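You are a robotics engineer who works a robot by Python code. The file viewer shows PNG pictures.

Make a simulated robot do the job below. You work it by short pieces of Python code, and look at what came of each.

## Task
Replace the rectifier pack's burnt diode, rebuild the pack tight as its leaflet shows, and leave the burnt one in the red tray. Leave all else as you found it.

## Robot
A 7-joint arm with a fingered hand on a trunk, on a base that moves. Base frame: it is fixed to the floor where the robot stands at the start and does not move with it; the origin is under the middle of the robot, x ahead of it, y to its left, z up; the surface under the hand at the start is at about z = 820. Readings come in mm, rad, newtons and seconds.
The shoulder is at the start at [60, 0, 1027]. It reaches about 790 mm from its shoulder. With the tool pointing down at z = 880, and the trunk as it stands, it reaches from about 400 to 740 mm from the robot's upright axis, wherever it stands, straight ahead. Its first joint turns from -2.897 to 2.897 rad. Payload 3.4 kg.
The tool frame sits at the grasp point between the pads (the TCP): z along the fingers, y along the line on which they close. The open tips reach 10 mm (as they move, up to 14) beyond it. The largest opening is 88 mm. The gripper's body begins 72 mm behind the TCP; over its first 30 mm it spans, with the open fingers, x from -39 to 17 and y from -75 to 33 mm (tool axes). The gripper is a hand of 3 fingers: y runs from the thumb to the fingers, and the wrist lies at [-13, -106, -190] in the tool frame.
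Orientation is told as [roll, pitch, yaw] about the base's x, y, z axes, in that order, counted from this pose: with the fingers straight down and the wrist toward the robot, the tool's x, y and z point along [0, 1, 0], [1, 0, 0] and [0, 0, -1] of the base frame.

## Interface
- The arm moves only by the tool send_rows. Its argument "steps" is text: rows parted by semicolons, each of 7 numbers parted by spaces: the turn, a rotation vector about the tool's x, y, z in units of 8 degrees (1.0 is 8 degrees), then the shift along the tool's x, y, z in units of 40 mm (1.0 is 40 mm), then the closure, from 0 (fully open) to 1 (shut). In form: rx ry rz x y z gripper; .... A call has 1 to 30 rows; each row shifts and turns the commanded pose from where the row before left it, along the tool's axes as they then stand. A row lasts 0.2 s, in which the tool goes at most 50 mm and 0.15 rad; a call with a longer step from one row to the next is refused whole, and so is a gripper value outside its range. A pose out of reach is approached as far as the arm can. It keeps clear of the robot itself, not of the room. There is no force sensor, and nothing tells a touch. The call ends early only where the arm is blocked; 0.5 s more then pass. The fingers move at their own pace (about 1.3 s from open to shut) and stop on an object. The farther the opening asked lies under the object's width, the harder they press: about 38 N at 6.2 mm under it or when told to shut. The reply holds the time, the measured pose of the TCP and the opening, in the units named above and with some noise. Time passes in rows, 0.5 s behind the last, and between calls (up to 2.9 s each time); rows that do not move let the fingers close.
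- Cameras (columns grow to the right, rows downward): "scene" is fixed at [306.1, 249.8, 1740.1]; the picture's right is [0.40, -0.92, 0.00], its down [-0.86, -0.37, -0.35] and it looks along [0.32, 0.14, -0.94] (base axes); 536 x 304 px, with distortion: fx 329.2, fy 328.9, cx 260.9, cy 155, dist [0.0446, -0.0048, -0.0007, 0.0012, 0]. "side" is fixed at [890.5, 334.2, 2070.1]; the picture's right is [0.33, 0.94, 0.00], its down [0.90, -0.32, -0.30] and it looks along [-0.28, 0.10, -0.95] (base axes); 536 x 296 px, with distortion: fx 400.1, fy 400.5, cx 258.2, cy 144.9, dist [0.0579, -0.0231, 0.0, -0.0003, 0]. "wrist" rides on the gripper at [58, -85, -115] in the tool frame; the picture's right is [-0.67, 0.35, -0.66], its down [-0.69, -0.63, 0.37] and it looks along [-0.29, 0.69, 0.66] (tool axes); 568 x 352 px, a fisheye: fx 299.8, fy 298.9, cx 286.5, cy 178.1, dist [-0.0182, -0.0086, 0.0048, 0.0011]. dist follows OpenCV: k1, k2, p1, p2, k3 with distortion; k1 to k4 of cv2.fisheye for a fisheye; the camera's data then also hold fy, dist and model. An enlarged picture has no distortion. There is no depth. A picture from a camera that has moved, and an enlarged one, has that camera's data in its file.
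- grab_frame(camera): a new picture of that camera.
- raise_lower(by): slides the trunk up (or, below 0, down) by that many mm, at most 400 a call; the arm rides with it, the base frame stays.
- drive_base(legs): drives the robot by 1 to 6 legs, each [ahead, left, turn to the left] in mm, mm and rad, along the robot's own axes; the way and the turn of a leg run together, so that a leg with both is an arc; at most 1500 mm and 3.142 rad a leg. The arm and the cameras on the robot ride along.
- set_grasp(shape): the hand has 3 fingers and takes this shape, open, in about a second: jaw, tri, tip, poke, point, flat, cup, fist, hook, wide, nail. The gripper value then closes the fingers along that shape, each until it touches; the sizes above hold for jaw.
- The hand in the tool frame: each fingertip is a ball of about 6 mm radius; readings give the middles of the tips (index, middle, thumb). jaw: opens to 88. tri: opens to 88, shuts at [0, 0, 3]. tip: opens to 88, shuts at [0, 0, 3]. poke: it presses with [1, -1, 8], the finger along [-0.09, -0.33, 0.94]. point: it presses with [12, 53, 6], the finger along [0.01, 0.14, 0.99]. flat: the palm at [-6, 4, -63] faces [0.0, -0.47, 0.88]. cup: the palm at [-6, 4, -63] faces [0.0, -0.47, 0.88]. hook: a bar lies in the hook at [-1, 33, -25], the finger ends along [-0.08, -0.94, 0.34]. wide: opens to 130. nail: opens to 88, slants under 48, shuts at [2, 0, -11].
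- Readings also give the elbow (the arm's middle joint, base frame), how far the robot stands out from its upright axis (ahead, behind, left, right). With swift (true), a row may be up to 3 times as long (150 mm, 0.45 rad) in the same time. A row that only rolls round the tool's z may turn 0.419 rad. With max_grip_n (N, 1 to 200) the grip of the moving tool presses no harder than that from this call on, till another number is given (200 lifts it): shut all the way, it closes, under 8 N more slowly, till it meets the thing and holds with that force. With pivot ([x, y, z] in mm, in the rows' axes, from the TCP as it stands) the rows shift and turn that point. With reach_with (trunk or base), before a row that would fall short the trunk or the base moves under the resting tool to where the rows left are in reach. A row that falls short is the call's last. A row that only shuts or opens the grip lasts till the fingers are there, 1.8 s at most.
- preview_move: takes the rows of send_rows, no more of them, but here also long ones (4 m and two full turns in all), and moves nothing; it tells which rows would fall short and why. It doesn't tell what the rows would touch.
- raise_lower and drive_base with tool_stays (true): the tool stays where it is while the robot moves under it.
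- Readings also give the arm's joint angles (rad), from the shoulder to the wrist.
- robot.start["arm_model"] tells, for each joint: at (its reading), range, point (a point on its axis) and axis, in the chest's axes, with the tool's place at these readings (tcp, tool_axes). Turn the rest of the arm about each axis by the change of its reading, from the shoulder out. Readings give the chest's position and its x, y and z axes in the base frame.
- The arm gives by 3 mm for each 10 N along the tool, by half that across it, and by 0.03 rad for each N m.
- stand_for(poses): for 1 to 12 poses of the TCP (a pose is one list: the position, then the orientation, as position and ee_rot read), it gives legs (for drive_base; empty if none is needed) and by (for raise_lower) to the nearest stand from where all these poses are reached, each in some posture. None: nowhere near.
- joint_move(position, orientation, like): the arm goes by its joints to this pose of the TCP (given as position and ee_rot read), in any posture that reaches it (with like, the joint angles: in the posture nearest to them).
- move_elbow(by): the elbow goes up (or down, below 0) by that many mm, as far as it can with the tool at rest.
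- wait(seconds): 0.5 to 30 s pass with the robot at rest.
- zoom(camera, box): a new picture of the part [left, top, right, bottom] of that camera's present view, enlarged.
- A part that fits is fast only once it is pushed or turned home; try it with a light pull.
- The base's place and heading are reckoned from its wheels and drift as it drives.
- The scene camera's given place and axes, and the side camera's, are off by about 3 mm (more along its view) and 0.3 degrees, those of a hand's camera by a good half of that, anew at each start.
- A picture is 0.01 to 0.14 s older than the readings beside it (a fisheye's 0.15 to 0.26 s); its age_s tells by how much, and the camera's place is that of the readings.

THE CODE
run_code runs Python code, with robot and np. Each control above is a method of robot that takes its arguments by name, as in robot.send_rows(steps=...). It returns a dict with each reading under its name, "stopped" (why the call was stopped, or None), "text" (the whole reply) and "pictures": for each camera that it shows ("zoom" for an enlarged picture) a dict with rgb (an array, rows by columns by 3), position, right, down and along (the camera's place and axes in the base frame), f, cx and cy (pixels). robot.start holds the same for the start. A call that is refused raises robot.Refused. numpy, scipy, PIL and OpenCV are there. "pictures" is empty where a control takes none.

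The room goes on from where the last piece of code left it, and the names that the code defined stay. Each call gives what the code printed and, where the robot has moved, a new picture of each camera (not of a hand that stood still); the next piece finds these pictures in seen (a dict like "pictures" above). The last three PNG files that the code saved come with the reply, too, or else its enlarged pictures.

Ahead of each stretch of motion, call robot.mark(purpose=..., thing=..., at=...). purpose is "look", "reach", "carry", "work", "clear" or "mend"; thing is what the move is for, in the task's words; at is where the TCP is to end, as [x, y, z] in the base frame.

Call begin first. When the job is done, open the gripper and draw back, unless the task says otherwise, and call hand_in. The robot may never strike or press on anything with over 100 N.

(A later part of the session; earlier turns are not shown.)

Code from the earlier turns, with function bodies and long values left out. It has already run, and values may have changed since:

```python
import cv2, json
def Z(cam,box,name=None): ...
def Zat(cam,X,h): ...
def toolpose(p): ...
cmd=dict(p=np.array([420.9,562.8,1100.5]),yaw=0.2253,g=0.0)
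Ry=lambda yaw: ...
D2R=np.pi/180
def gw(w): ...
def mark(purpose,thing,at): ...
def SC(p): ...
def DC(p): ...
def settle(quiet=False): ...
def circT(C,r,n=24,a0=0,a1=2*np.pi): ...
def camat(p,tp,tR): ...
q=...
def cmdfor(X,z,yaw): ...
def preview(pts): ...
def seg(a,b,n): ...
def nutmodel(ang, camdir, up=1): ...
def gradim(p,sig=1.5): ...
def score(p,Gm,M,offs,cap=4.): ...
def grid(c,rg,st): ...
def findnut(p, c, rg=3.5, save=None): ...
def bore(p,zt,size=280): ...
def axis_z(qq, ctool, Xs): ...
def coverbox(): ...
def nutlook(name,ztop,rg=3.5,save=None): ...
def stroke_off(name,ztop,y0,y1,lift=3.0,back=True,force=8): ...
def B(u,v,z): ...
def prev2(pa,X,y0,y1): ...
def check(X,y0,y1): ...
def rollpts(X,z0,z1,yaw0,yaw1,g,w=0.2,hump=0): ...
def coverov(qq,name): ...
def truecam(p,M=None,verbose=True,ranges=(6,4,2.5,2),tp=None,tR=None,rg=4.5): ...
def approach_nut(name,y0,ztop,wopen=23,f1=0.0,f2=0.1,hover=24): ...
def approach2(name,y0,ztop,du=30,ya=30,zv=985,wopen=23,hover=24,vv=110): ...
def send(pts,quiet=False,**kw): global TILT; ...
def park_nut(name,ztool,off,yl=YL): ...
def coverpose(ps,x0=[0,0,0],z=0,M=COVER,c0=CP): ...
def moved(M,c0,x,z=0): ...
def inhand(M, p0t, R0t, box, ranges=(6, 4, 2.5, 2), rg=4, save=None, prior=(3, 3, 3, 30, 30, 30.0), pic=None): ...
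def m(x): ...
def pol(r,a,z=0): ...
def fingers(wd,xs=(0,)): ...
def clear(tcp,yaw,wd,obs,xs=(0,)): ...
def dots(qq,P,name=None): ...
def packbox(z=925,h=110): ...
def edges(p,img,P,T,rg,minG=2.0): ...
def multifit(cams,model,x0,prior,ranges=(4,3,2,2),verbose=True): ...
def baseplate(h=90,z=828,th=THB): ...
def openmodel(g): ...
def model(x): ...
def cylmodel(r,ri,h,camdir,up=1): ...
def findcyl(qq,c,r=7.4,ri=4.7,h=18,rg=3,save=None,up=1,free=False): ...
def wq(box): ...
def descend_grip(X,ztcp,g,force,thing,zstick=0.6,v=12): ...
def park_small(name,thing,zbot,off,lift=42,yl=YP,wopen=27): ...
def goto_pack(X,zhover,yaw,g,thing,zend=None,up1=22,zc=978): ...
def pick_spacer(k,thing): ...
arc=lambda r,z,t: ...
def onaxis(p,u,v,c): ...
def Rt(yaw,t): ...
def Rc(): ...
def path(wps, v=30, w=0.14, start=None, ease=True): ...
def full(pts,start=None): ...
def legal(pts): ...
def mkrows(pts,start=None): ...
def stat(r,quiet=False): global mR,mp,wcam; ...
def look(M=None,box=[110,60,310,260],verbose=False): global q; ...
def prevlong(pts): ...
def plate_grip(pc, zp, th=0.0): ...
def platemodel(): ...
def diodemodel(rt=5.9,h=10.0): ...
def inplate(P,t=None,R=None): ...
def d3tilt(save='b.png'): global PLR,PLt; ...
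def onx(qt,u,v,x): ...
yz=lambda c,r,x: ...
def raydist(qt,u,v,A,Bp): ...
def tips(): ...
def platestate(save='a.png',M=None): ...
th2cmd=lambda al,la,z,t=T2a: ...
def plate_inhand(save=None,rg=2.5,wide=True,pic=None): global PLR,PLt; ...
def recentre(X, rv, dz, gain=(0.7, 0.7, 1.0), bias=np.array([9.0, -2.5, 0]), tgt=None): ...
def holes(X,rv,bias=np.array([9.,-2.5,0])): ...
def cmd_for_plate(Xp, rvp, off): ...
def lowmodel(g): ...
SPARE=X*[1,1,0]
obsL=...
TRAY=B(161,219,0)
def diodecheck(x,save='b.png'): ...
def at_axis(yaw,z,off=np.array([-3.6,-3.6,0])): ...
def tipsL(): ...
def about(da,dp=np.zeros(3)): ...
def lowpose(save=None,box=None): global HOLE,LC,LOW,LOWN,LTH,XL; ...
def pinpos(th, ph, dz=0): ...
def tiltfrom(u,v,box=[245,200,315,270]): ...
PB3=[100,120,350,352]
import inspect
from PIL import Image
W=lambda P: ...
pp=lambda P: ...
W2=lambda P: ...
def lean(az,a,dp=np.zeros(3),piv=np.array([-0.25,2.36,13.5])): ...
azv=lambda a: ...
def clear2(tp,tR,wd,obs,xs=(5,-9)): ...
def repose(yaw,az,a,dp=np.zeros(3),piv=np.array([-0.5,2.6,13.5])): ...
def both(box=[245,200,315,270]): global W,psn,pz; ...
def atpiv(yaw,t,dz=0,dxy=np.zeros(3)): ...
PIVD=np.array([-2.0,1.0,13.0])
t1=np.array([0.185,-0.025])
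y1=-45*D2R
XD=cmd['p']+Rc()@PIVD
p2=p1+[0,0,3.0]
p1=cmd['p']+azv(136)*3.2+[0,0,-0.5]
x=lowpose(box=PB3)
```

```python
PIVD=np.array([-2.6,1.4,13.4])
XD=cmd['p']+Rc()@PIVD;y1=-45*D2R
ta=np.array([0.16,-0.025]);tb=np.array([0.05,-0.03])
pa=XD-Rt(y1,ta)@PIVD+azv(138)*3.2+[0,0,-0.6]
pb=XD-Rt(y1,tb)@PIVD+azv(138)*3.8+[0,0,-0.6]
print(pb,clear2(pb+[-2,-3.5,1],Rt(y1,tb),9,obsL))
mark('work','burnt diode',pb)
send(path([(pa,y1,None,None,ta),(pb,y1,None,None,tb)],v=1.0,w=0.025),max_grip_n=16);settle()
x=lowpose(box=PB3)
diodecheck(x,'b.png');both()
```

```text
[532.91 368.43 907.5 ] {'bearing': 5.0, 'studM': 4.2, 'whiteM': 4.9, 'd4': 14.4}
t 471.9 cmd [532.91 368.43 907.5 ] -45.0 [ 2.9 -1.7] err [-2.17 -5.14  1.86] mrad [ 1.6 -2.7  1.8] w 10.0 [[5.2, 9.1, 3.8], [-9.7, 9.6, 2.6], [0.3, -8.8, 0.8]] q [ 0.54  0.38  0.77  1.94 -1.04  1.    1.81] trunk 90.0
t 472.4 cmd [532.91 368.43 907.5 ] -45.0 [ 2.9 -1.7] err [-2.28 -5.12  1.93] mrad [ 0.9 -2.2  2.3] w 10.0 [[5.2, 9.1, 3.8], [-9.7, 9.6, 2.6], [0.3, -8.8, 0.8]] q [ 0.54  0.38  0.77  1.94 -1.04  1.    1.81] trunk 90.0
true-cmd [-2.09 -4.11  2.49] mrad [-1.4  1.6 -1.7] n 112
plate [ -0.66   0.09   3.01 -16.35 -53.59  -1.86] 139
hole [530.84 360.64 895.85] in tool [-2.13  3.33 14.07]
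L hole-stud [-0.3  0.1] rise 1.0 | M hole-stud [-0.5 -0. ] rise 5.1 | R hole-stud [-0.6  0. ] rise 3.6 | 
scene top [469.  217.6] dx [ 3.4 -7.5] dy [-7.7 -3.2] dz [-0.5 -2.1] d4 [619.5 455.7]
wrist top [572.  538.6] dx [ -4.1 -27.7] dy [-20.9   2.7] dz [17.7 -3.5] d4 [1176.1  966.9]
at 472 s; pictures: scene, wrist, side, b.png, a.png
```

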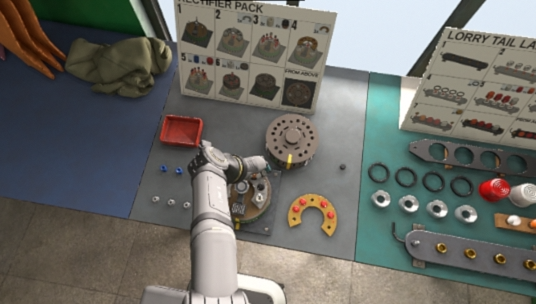

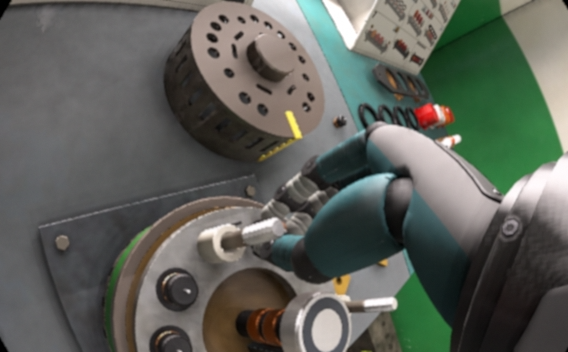

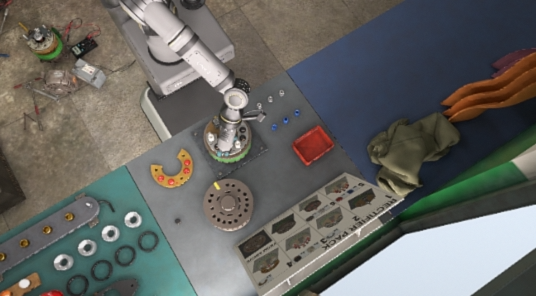

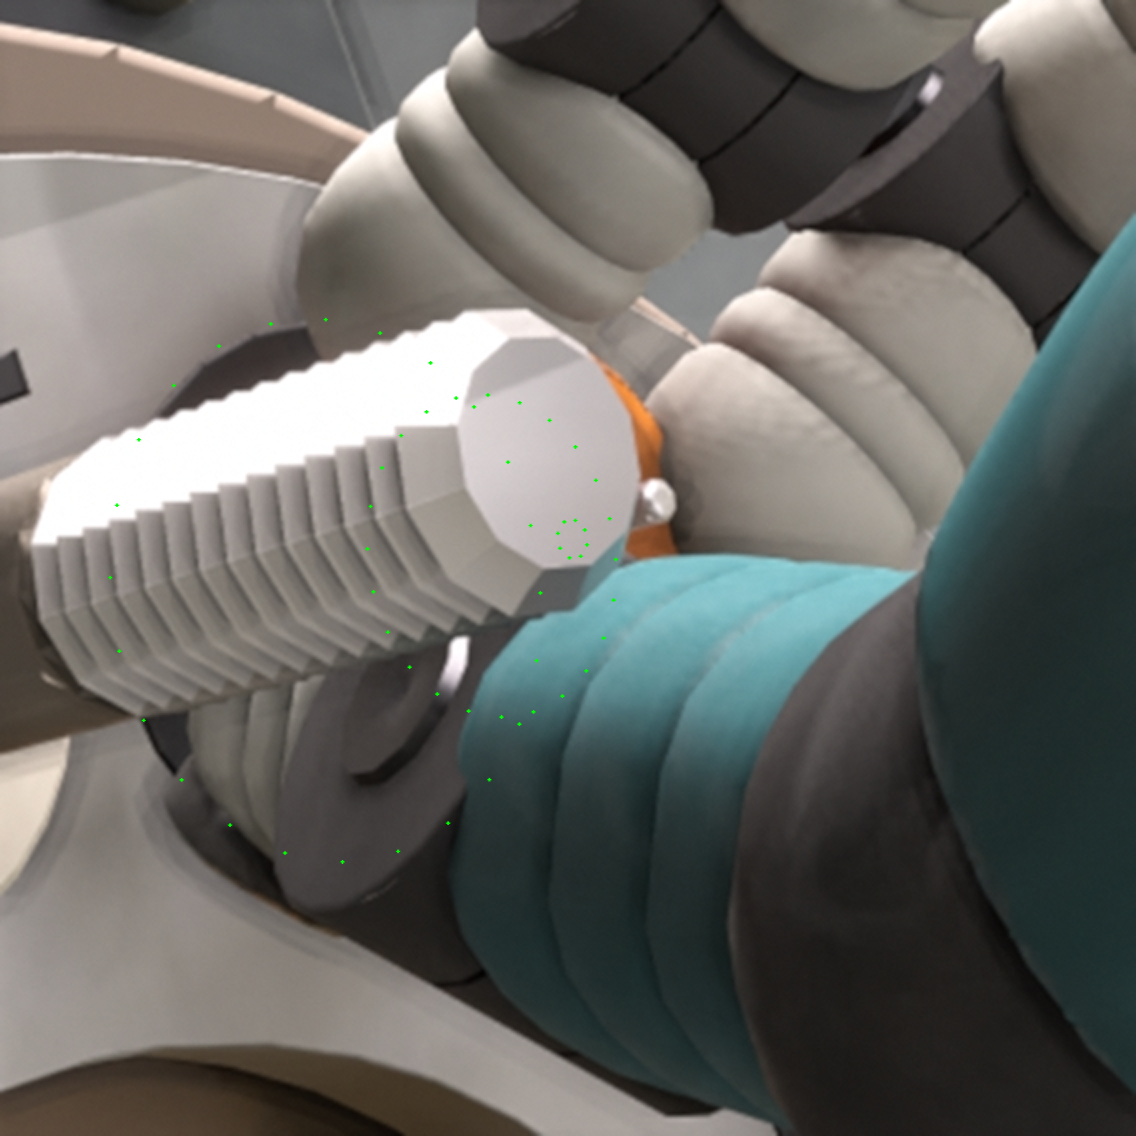

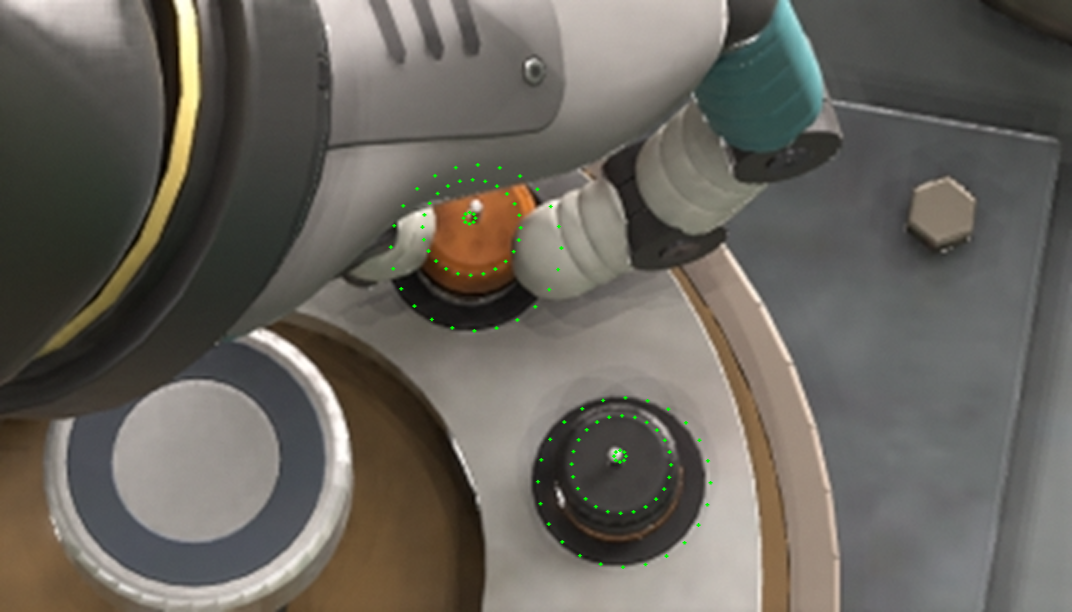

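```python
PIVD=np.array([-2.1,3.3,14.0])
XD=cmd['p']+Rc()@PIVD;y1=-45*D2R
tb=np.array([-0.04,-0.045])
pb=XD-Rt(y1,tb)@PIVD+azv(132)*0.6+[0,0,-0.8]
print(pb,clear2(pb+[-2,-4,2.3],Rt(y1,tb),9,obsL))
mark('work','burnt diode',pb)
send(path([(pb,y1,None,None,tb)],v=1.0,w=0.025),max_grip_n=16);settle()
x=lowpose(box=PB3)
diodecheck(x,'b.png');both()
```

```text
[531.76 369.91 906.37] {'bearing': 3.2, 'studM': 5.3, 'whiteM': 4.1, 'd4': 14.6}
t 473.7 cmd [531.76 369.91 906.37] -45.0 [-2.3 -2.6] err [-1.3  -4.56  1.79] mrad [ 1.2 -0.  -3.5] w 9.0 [[5.2, 9.1, 3.8], [-9.4, 10.9, 2.6], [0.6, -9.0, 1.8]] q [ 0.46  0.38  0.74  1.97 -1.14  1.04  1.92] trunk 90.0
t 474.2 cmd [531.76 369.91 906.37] -45.0 [-2.3 -2.6] err [-1.34 -4.56  1.8 ] mrad [ 0.3 -0.3 -4.2] w 8.9 [[5.2, 9.1, 3.8], [-9.4, 10.9, 2.6], [0.6, -9.0, 1.8]] q [ 0.46  0.38  0.74  1.97 -1.14  1.05  1.92] trunk 90.0
true-cmd [-2.17 -3.97  2.19] mrad [ 2.8  6.8 -5.4] n 94
plate [ -0.43   0.87   1.46  14.39 -40.33  -0.3 ] 133
hole [531.14 361.46 893.26] in tool [-1.32  3.76 15.52]
L hole-stud [-0.2  0.9] rise 1.1 | M hole-stud [-0.3  0.9] rise 3.6 | R hole-stud [-0.3  0.9] rise 0.6 | 
scene top [468.2 219.1] dx [ 3.3 -7.5] dy [-7.7 -3.2] dz [-0.2 -2.1] d4 [618.5 457.4]
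wrist top [560.7 497.5] dx [ -5.1 -26.9] dy [-18.8   2. ] dz [19.1 -5.5] d4 [1126.9  928.2]
at 474 s; pictures: scene, wrist, side, b.png, a.png
```

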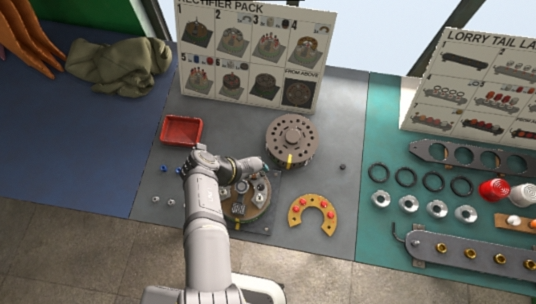

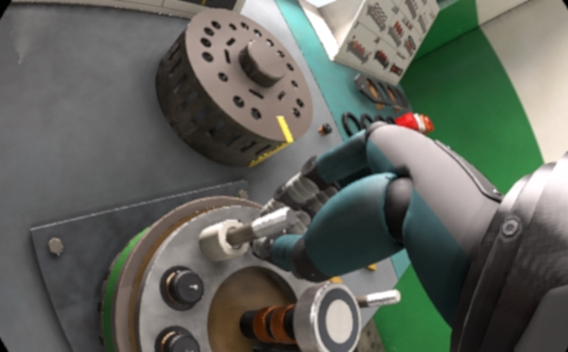

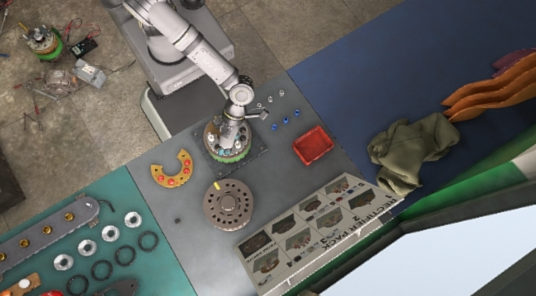

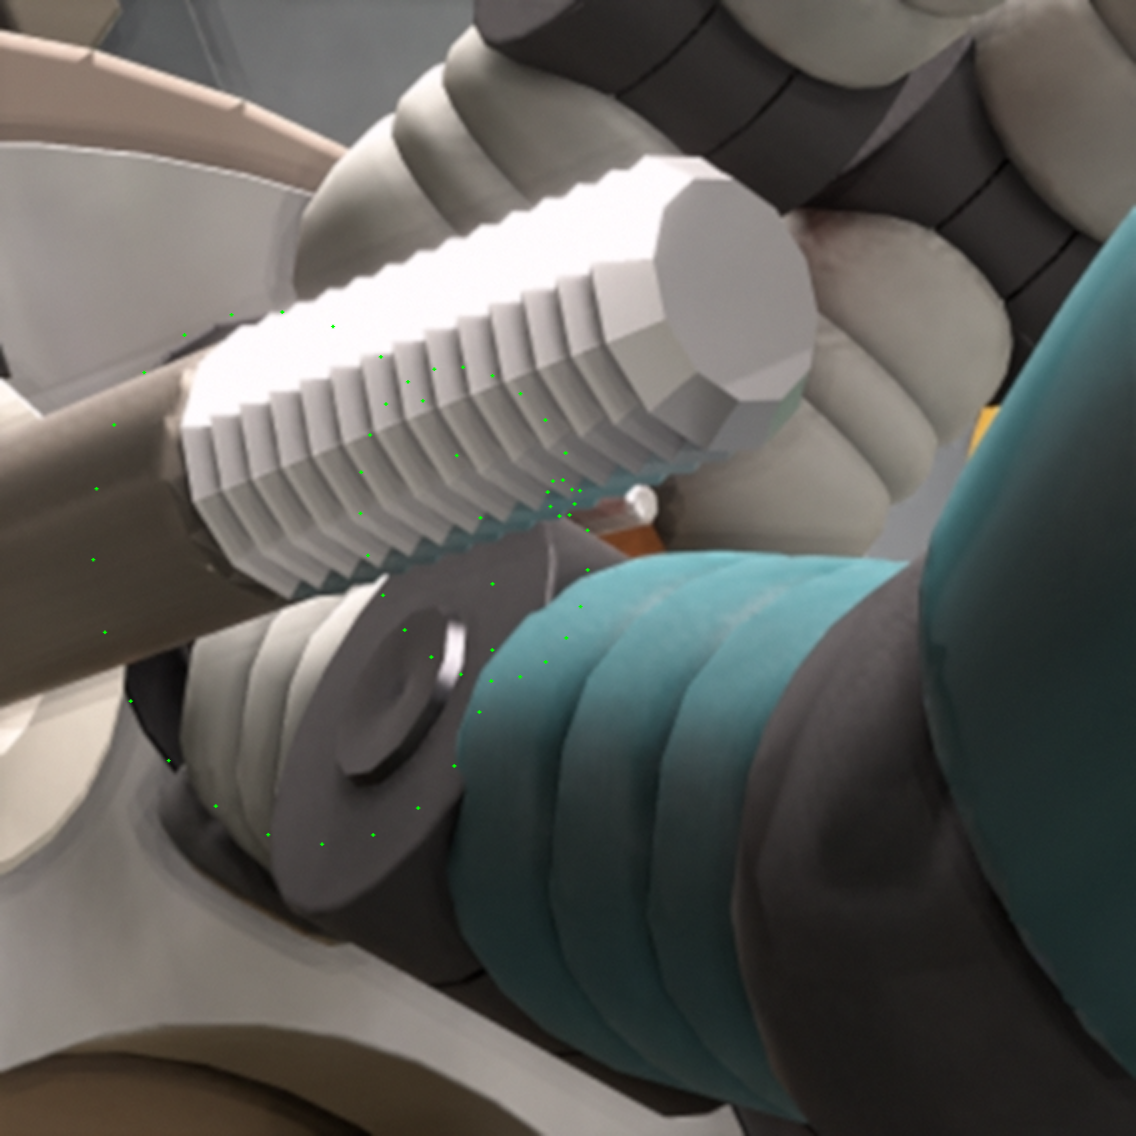

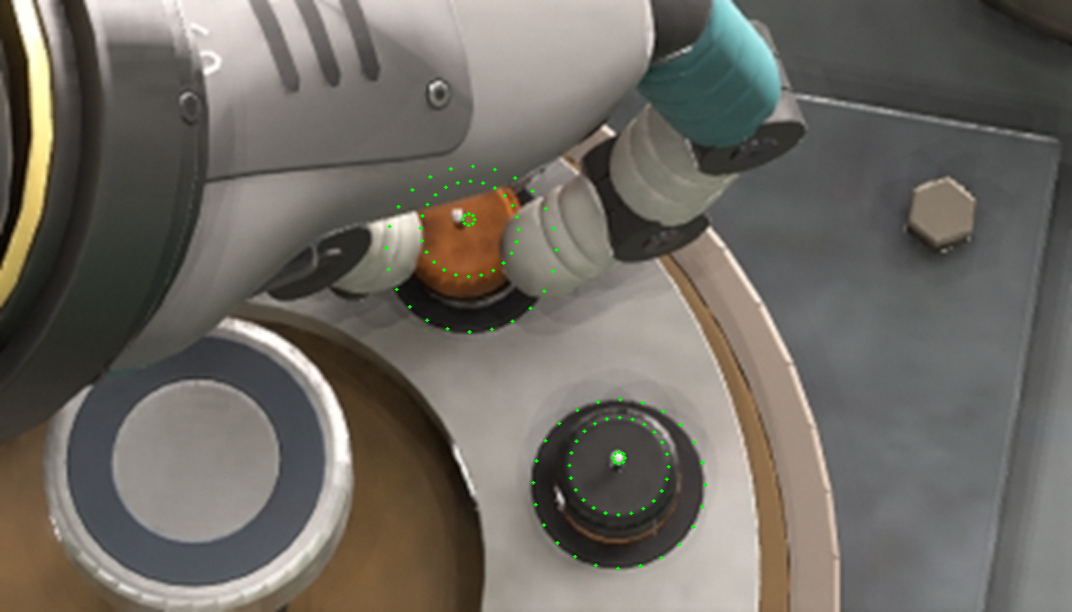

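```python
PIVD=np.array([-1.3,3.5,15.0])
XD=cmd['p']+Rc()@PIVD;y1=-45*D2R
ta=np.array([0.0,-0.03]);tb=np.array([0.13,-0.02])
pa=XD-Rt(y1,ta)@PIVD+azv(-46)*4.5+[0,0,2.0]
pb=XD-Rt(y1,tb)@PIVD+azv(-46)*6.0+[0,0,3.0]
print(pb,clear2(pb+[-3,-3,1.3],Rt(y1,tb),9,obsL))
mark('work','burnt diode',pb)
send(path([(pa,y1,None,None,ta),(pb,y1,None,None,tb)],v=1.6,w=0.035),max_grip_n=16);settle()
x=lowpose(box=PB3)
diodecheck(x,'b.png');both()
```

```text
[537.48 363.52 909.9 ] {'bearing': 9.7, 'studM': 6.2, 'whiteM': 9.6}
t 476.6 cmd [537.48 363.52 909.9 ] -45.0 [ 7.4 -1.1] err [-3.08 -1.27  2.61] mrad [ 0.5 -1.1  1.8] w 8.1 [[4.2, 8.3, 2.3], [-9.1, 9.3, 2.5], [-0.6, -9.9, 1.3]] q [ 0.58  0.39  0.78  1.9  -0.95  0.98  1.7 ] trunk 90.0
t 477.1 cmd [537.48 363.52 909.9 ] -45.0 [ 7.4 -1.1] err [-3.1  -1.4   2.53] mrad [ 0.3 -1.2  1.4] w 8.1 [[4.2, 8.3, 2.3], [-9.1, 9.3, 2.5], [-0.6, -9.9, 1.3]] q [ 0.58  0.39  0.78  1.9  -0.95  0.98  1.7 ] trunk 90.0
true-cmd [-3.73 -1.82  1.99] mrad [ 0.8  4.9 -0.4] n 114
plate [-0.41  0.84  0.05  2.6  -3.12 -1.92] 154
hole [531.17 361.36 890.21] in tool [-1.57  1.32 21.73]
L hole-stud [-0.3  0.9] rise 0.1 | M hole-stud [-0.4  0.8] rise 0.2 | R hole-stud [-0.5  0.9] rise -0.1 | 
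scene top [470.  221.9] dx [ 3.4 -7.3] dy [-7.6 -3.2] dz [-0.1 -2.4] d4 [619.4 457.6]
wrist top [395.  622.7] dx [ -3.7 -27.3] dy [-22.    3.2] dz [15.6 -2.8] d4 [1025.8 1033.6]
at 477 s; pictures: scene, wrist, side, b.png, a.png
```

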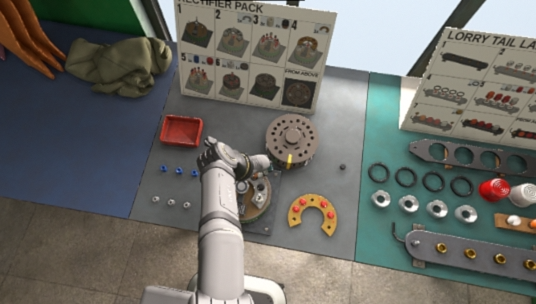

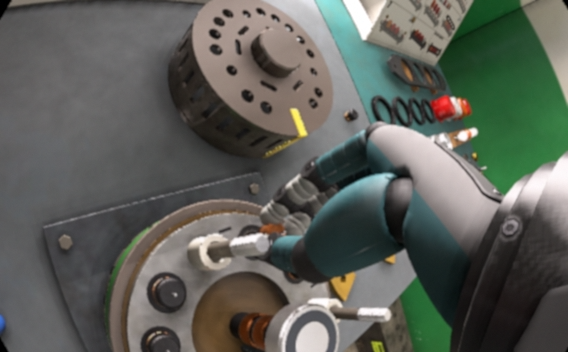

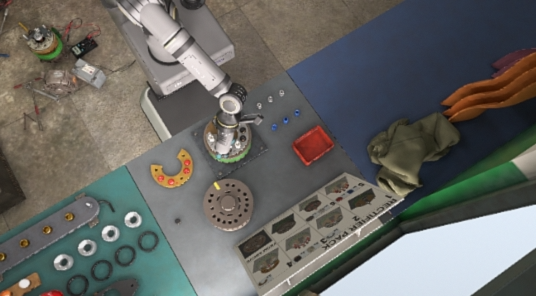

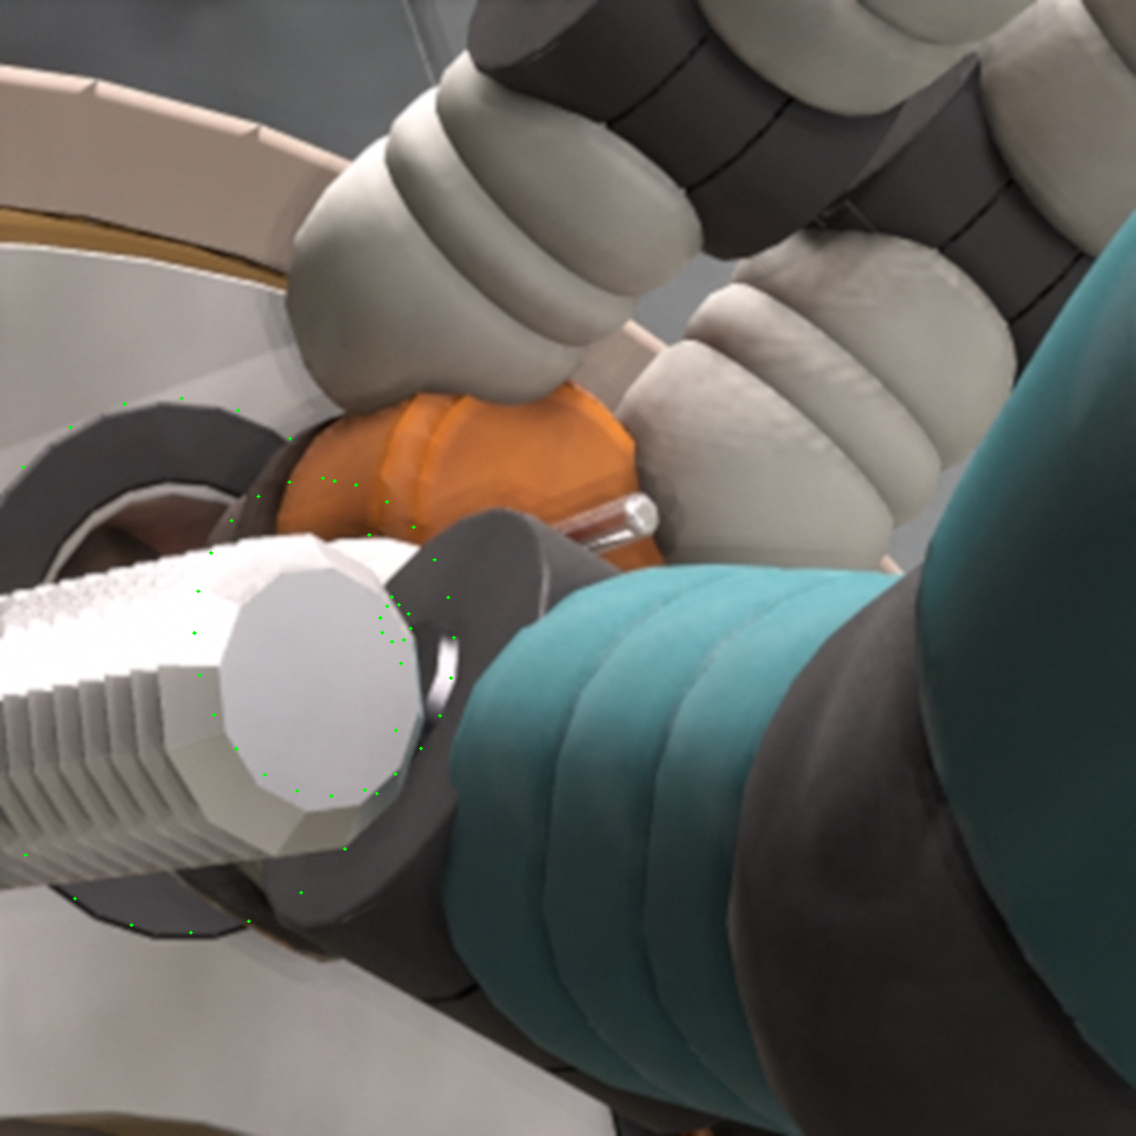

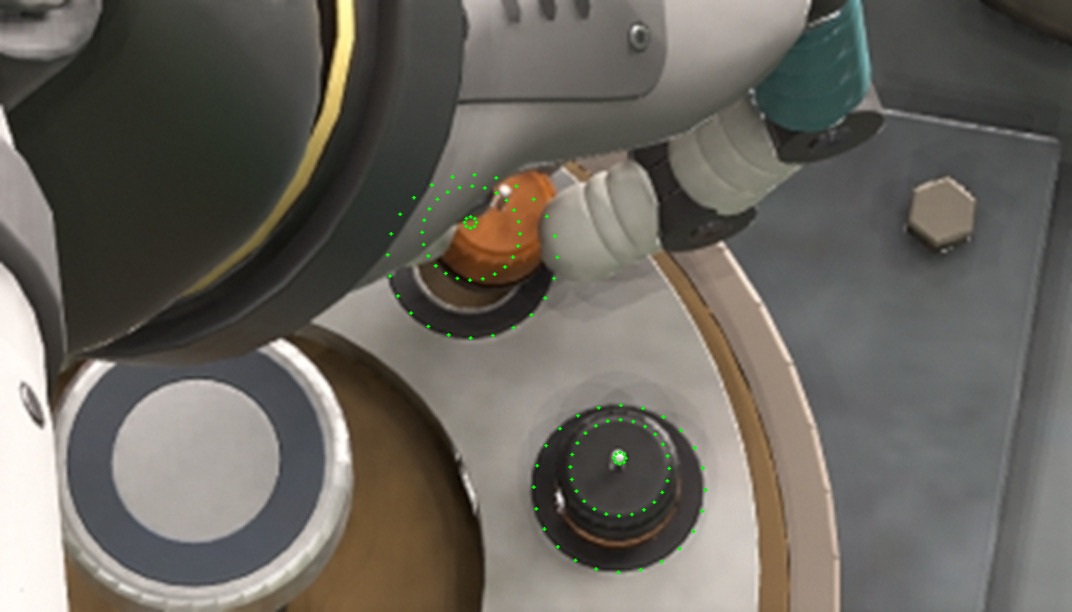

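```python
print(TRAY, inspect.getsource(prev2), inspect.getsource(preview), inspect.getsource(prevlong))
rimT=np.array([B(u,v,849) for u,v in [(119,165),(203,165),(203,273),(119,273),(161,219)]]+[B(161,219,823)])
dots(SC(Zat('scene',B(161,219,835),32)),rimT,'a.png')
dots(DC(Zat('side',B(161,219,835),32)),rimT,'b.png')
```

```text
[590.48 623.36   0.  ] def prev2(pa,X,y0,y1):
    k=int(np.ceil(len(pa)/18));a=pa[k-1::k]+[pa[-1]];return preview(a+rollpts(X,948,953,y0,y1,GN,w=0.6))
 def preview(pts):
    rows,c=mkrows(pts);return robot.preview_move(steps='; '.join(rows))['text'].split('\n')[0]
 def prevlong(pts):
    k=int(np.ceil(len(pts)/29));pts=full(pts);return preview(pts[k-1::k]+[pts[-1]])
at 477 s; pictures: a.png, b.png
```

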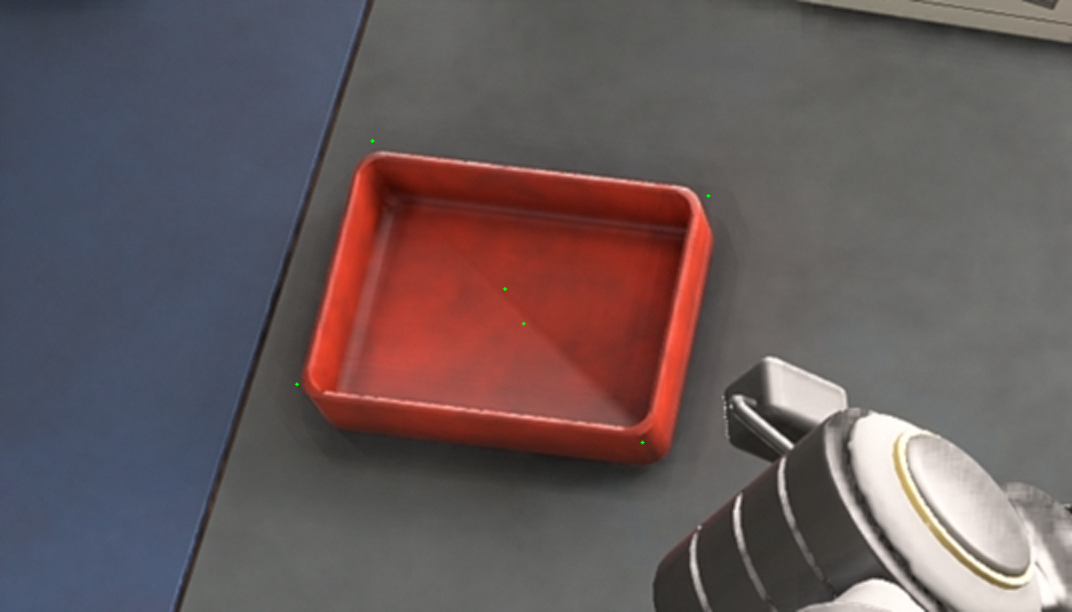

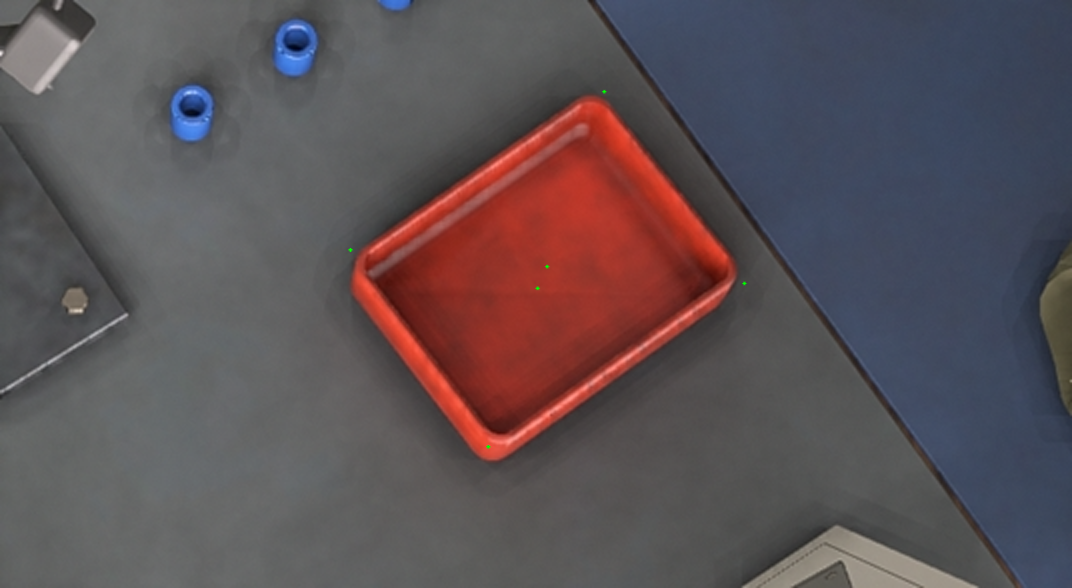

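```python
T0=TRAY+[3,3.5,0]
wps=[(cmd['p']+[2,-1,30],None,None,14,[0.1,-0.02]),(np.array([543,368,978.]),-36*D2R,None,24,[0.0,0.0]),(np.array([565,480,975.]),-10*D2R,None,40),(T0+[-4,-20,925],12*D2R,None,40),(T0+[0,0,890],14*D2R,None,28),(T0+[0,0,852],None,None,18)]
pts=path(wps);print(len(pts),prevlong(pts))
mark('carry','burnt diode',T0+[0,0,838])
send(pts,max_grip_n=11);settle()
pz=Z('wrist',[190,150,370,330],'a.png')
```

```text
16 every row is in reach
t 480.7 cmd [593.48 626.86 852.  ] 14.0 [0. 0.] err [-2.97 -4.18 -0.24] mrad [-0.4 -3.6 -0.4] w 8.7 [[4.2, 8.3, 2.3], [-9.1, 9.3, 2.5], [-0.2, -10.8, 1.9]] q [ 0.09  0.93  0.78  1.41 -1.4   0.74  1.25] trunk 90.0
t 481.2 cmd [593.48 626.86 852.  ] 14.0 [0. 0.] err [-2.94 -4.28 -0.02] mrad [-0.3 -3.9 -0.7] w 9.7 [[4.2, 8.3, 2.3], [-9.1, 9.3, 2.5], [-0.2, -10.8, 1.9]] q [ 0.09  0.93  0.78  1.41 -1.4   0.74  1.25] trunk 90.0
at 481 s; pictures: scene, wrist, side, a.png
```

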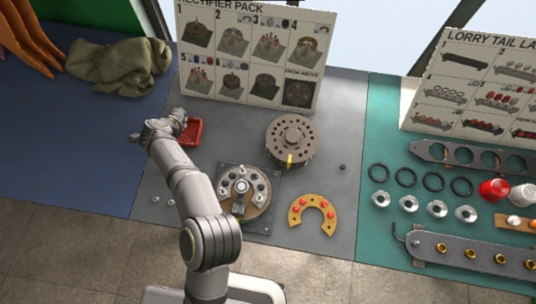

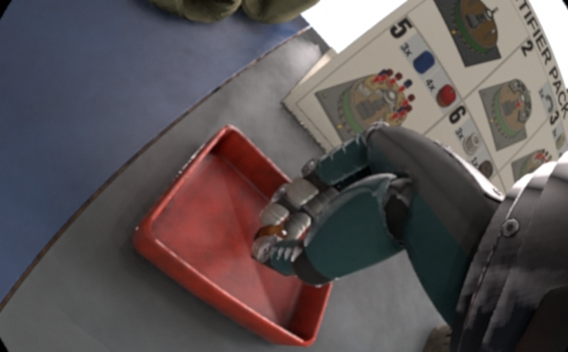

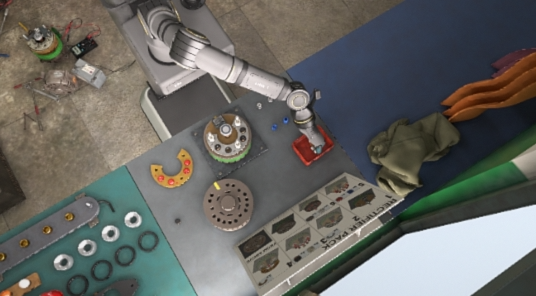

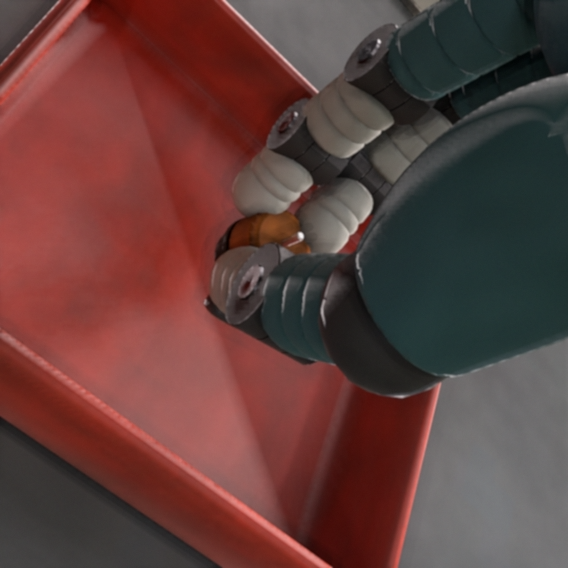

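```python
mark('carry','burnt diode',T0+[0,0,838])
pts=path([(T0+[0,0,838.0],None,None)],v=5)
send(pts,max_grip_n=11)
mark('clear','burnt diode',T0+[0,0,838])
send([(cmd['p'],cmd['yaw'],gw(24))]);
pz=Z('wrist',[210,170,350,310],'c.png')
ps=SC(Zat('scene',np.array([495,373,890.]),20));pd=DC(Zat('side',np.array([495,373,890.]),20))
up2=lambda p,n:Image.fromarray(cv2.resize(p['rgb'],None,fx=2,fy=2,interpolation=cv2.INTER_CUBIC)).save(n)
up2(ps,'a.png');up2(pd,'b.png')
```

```text
t 482.4 cmd [593.48 626.86 838.  ] 14.0 [0. 0.] err [-3.82 -2.24  1.11] mrad [ 2.  -2.9  0.1] w 9.7 [[4.2, 8.3, 2.3], [-9.1, 9.3, 2.5], [-0.2, -10.8, 1.9]] q [ 0.07  0.95  0.76  1.41 -1.43  0.72  1.29] trunk 90.0
t 483.6 cmd [593.48 626.86 838.  ] 14.0 [0. 0.] err [-3.99 -2.12  1.03] mrad [ 1.7 -2.9  0.6] w 22.5 [[6.2, 17.9, 3.8], [-9.7, 18.4, 2.9], [0.0, -17.8, 2.5]] q [ 0.07  0.95  0.76  1.41 -1.43  0.72  1.29] trunk 90.0
at 484 s; pictures: scene, wrist, side, c.png, a.png, b.png
```

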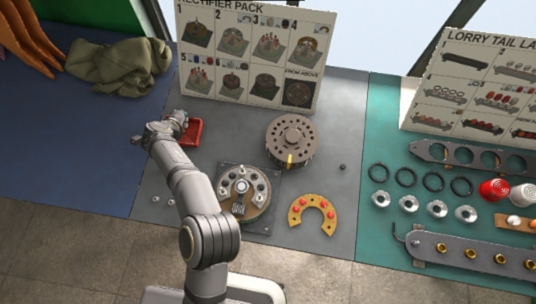

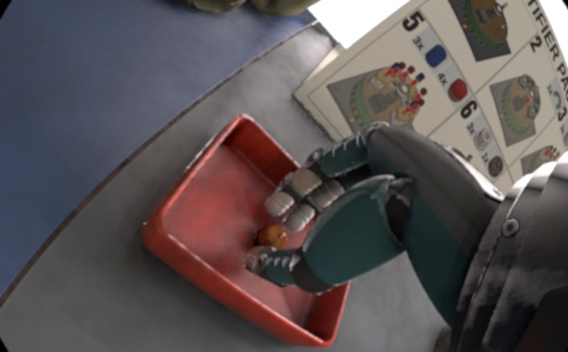

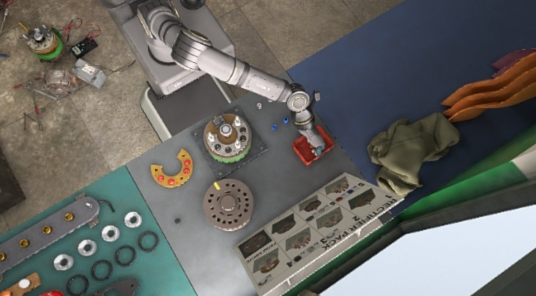

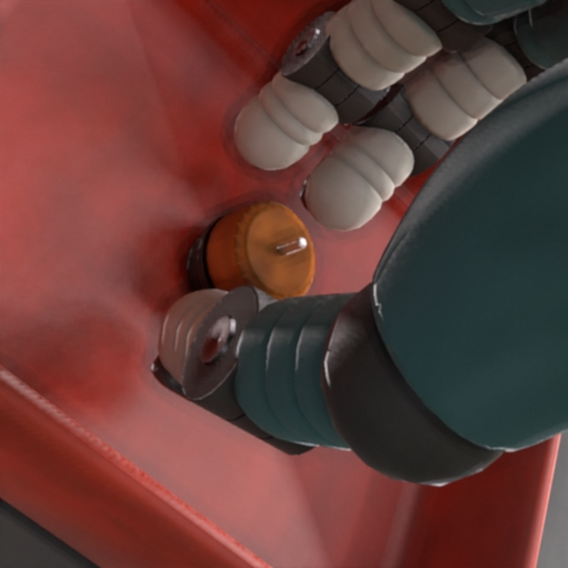

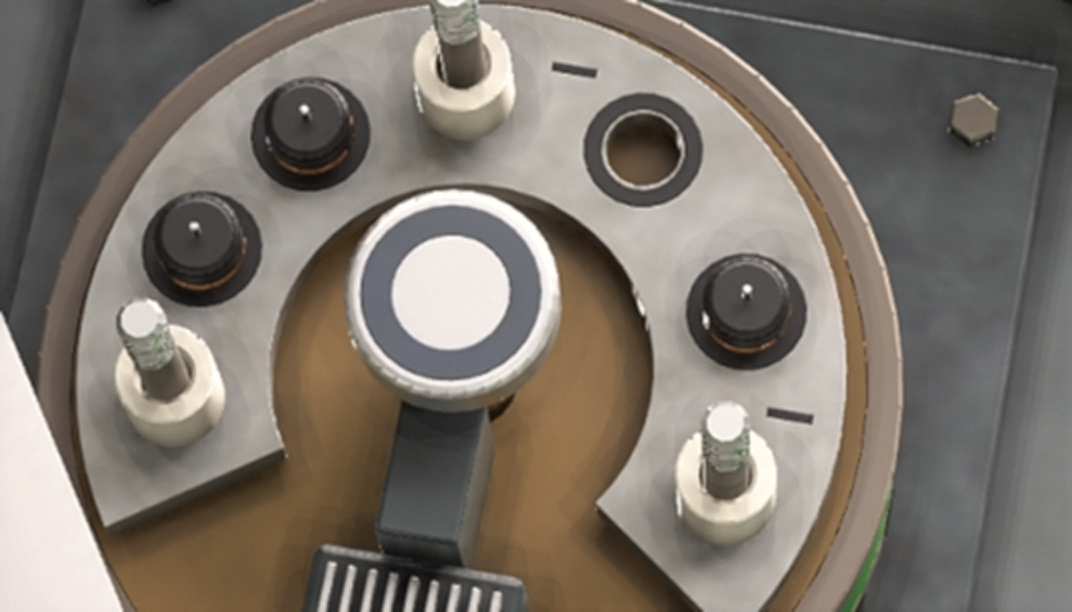

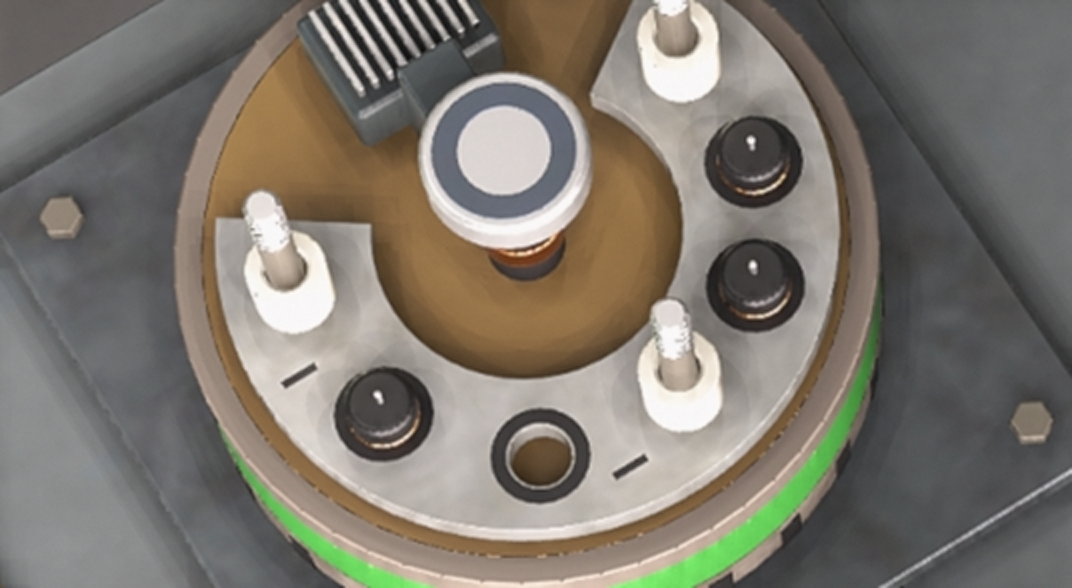

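```python
GS=np.array([-1.6,0.9,0.])
YSp=-22*D2R
SP0=np.array([SPARE[0],SPARE[1],0.])
hs=SP0-Ry(YSp)@GS+[3.4,3.0,0]
wps=[(cmd['p']+[0,0,40],None,None,20),(np.array([602,585,925.]),10*D2R,gw(30),35),(np.array([655,300,935.]),-12*D2R,None,45),(hs+[-3,25,900],YSp,None,38),(hs+[0,0,880],None,None,22),(hs+[0,0,856],None,None,16)]
pts=path(wps);print(len(pts),prevlong(pts))
mark('reach','spare diode',hs+[0,0,835])
send(pts,max_grip_n=11);settle()
pz=Z('wrist',[170,170,330,330],'a.png')
pd=DC(Zat('side',SP0+[0,0,830],14));up2(pd,'b.png')
up2(SC(Zat('scene',B(161,219,835),25)),'c.png')
```

```text
18 every row is in reach
t 487.8 cmd [678.61 151.89 856.  ] -22.0 [0. 0.] err [-2.9  -3.47  0.45] mrad [ 2.5 -1.  -1.9] w 28.7 [[5.8, 21.2, 4.4], [-8.7, 20.5, 4.0], [-0.1, -21.1, 1.9]] q [ 0.92  0.86  0.66  1.43 -1.13  0.52  0.89] trunk 90.0
t 488.3 cmd [678.61 151.89 856.  ] -22.0 [0. 0.] err [-2.71 -3.59  0.17] mrad [ 2.4 -1.1 -2. ] w 28.7 [[5.8, 21.2, 4.4], [-8.7, 20.5, 4.0], [-0.1, -21.1, 1.9]] q [ 0.92  0.86  0.66  1.43 -1.13  0.52  0.89] trunk 90.0
at 488 s; pictures: scene, wrist, side, a.png, b.png, c.png
```

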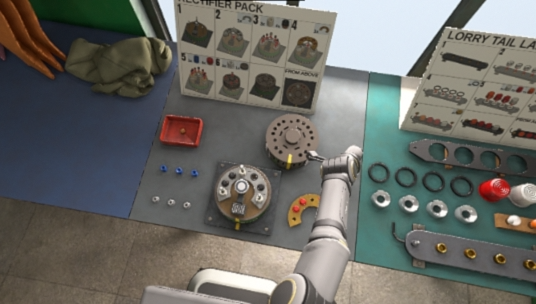

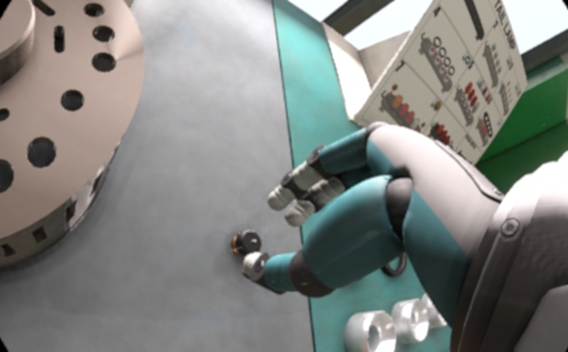

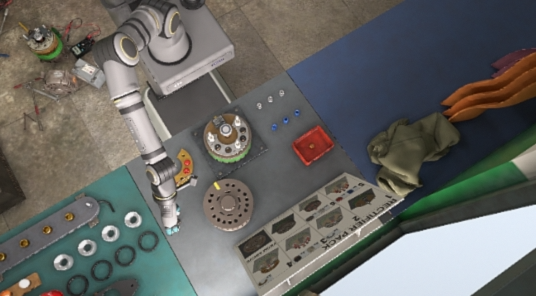

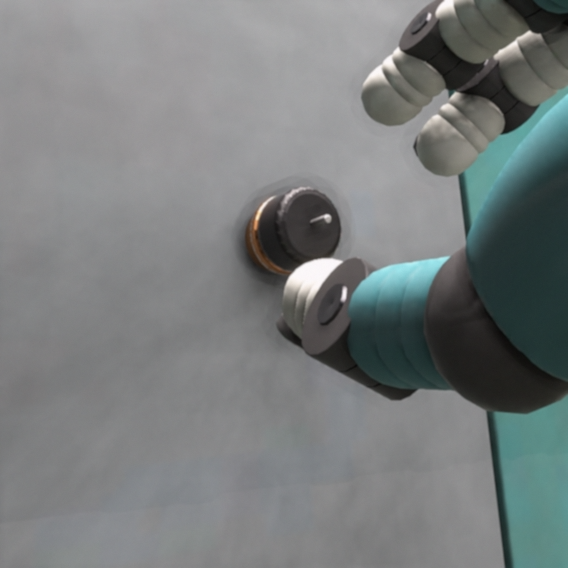

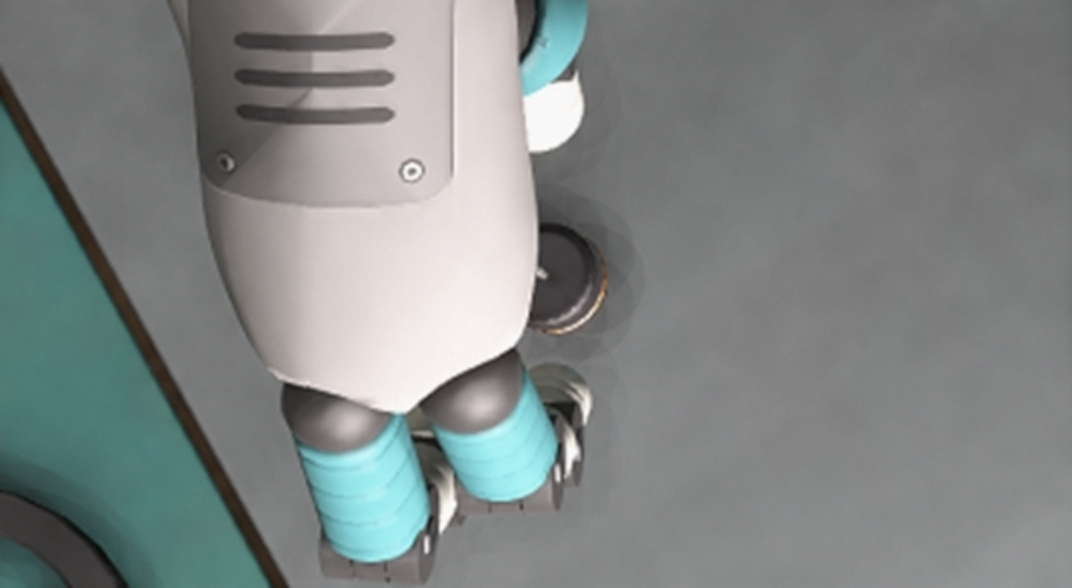

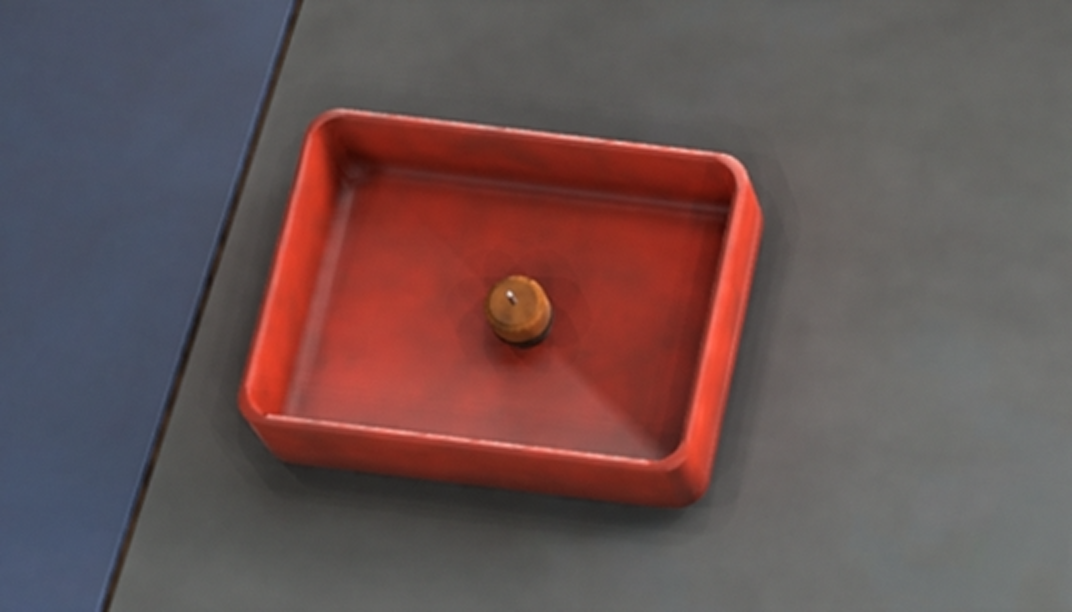

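```python
pw=Z('wrist',[216,212,276,272]);tp,tR=toolpose(pw);qs=camat(pw,tp,tR)
print(tp,tp-cmd['p'])
zb=834.0-10
P=np.vstack([circT([0,0,10],5.9,24)[0],circT([0,0,14.5],0.7,8)[0],circT([0,0,0.3],7.4,24)[0],circT([0,0,-3.7],6.3,24)[0]])+SP0+[0,0,zb]
dots(qs,P,'a.png');
up2(pw,'b.png')
```

```text
[675.9  148.3  856.17] [-2.71 -3.59  0.17]
at 488 s; pictures: a.png, b.png
```

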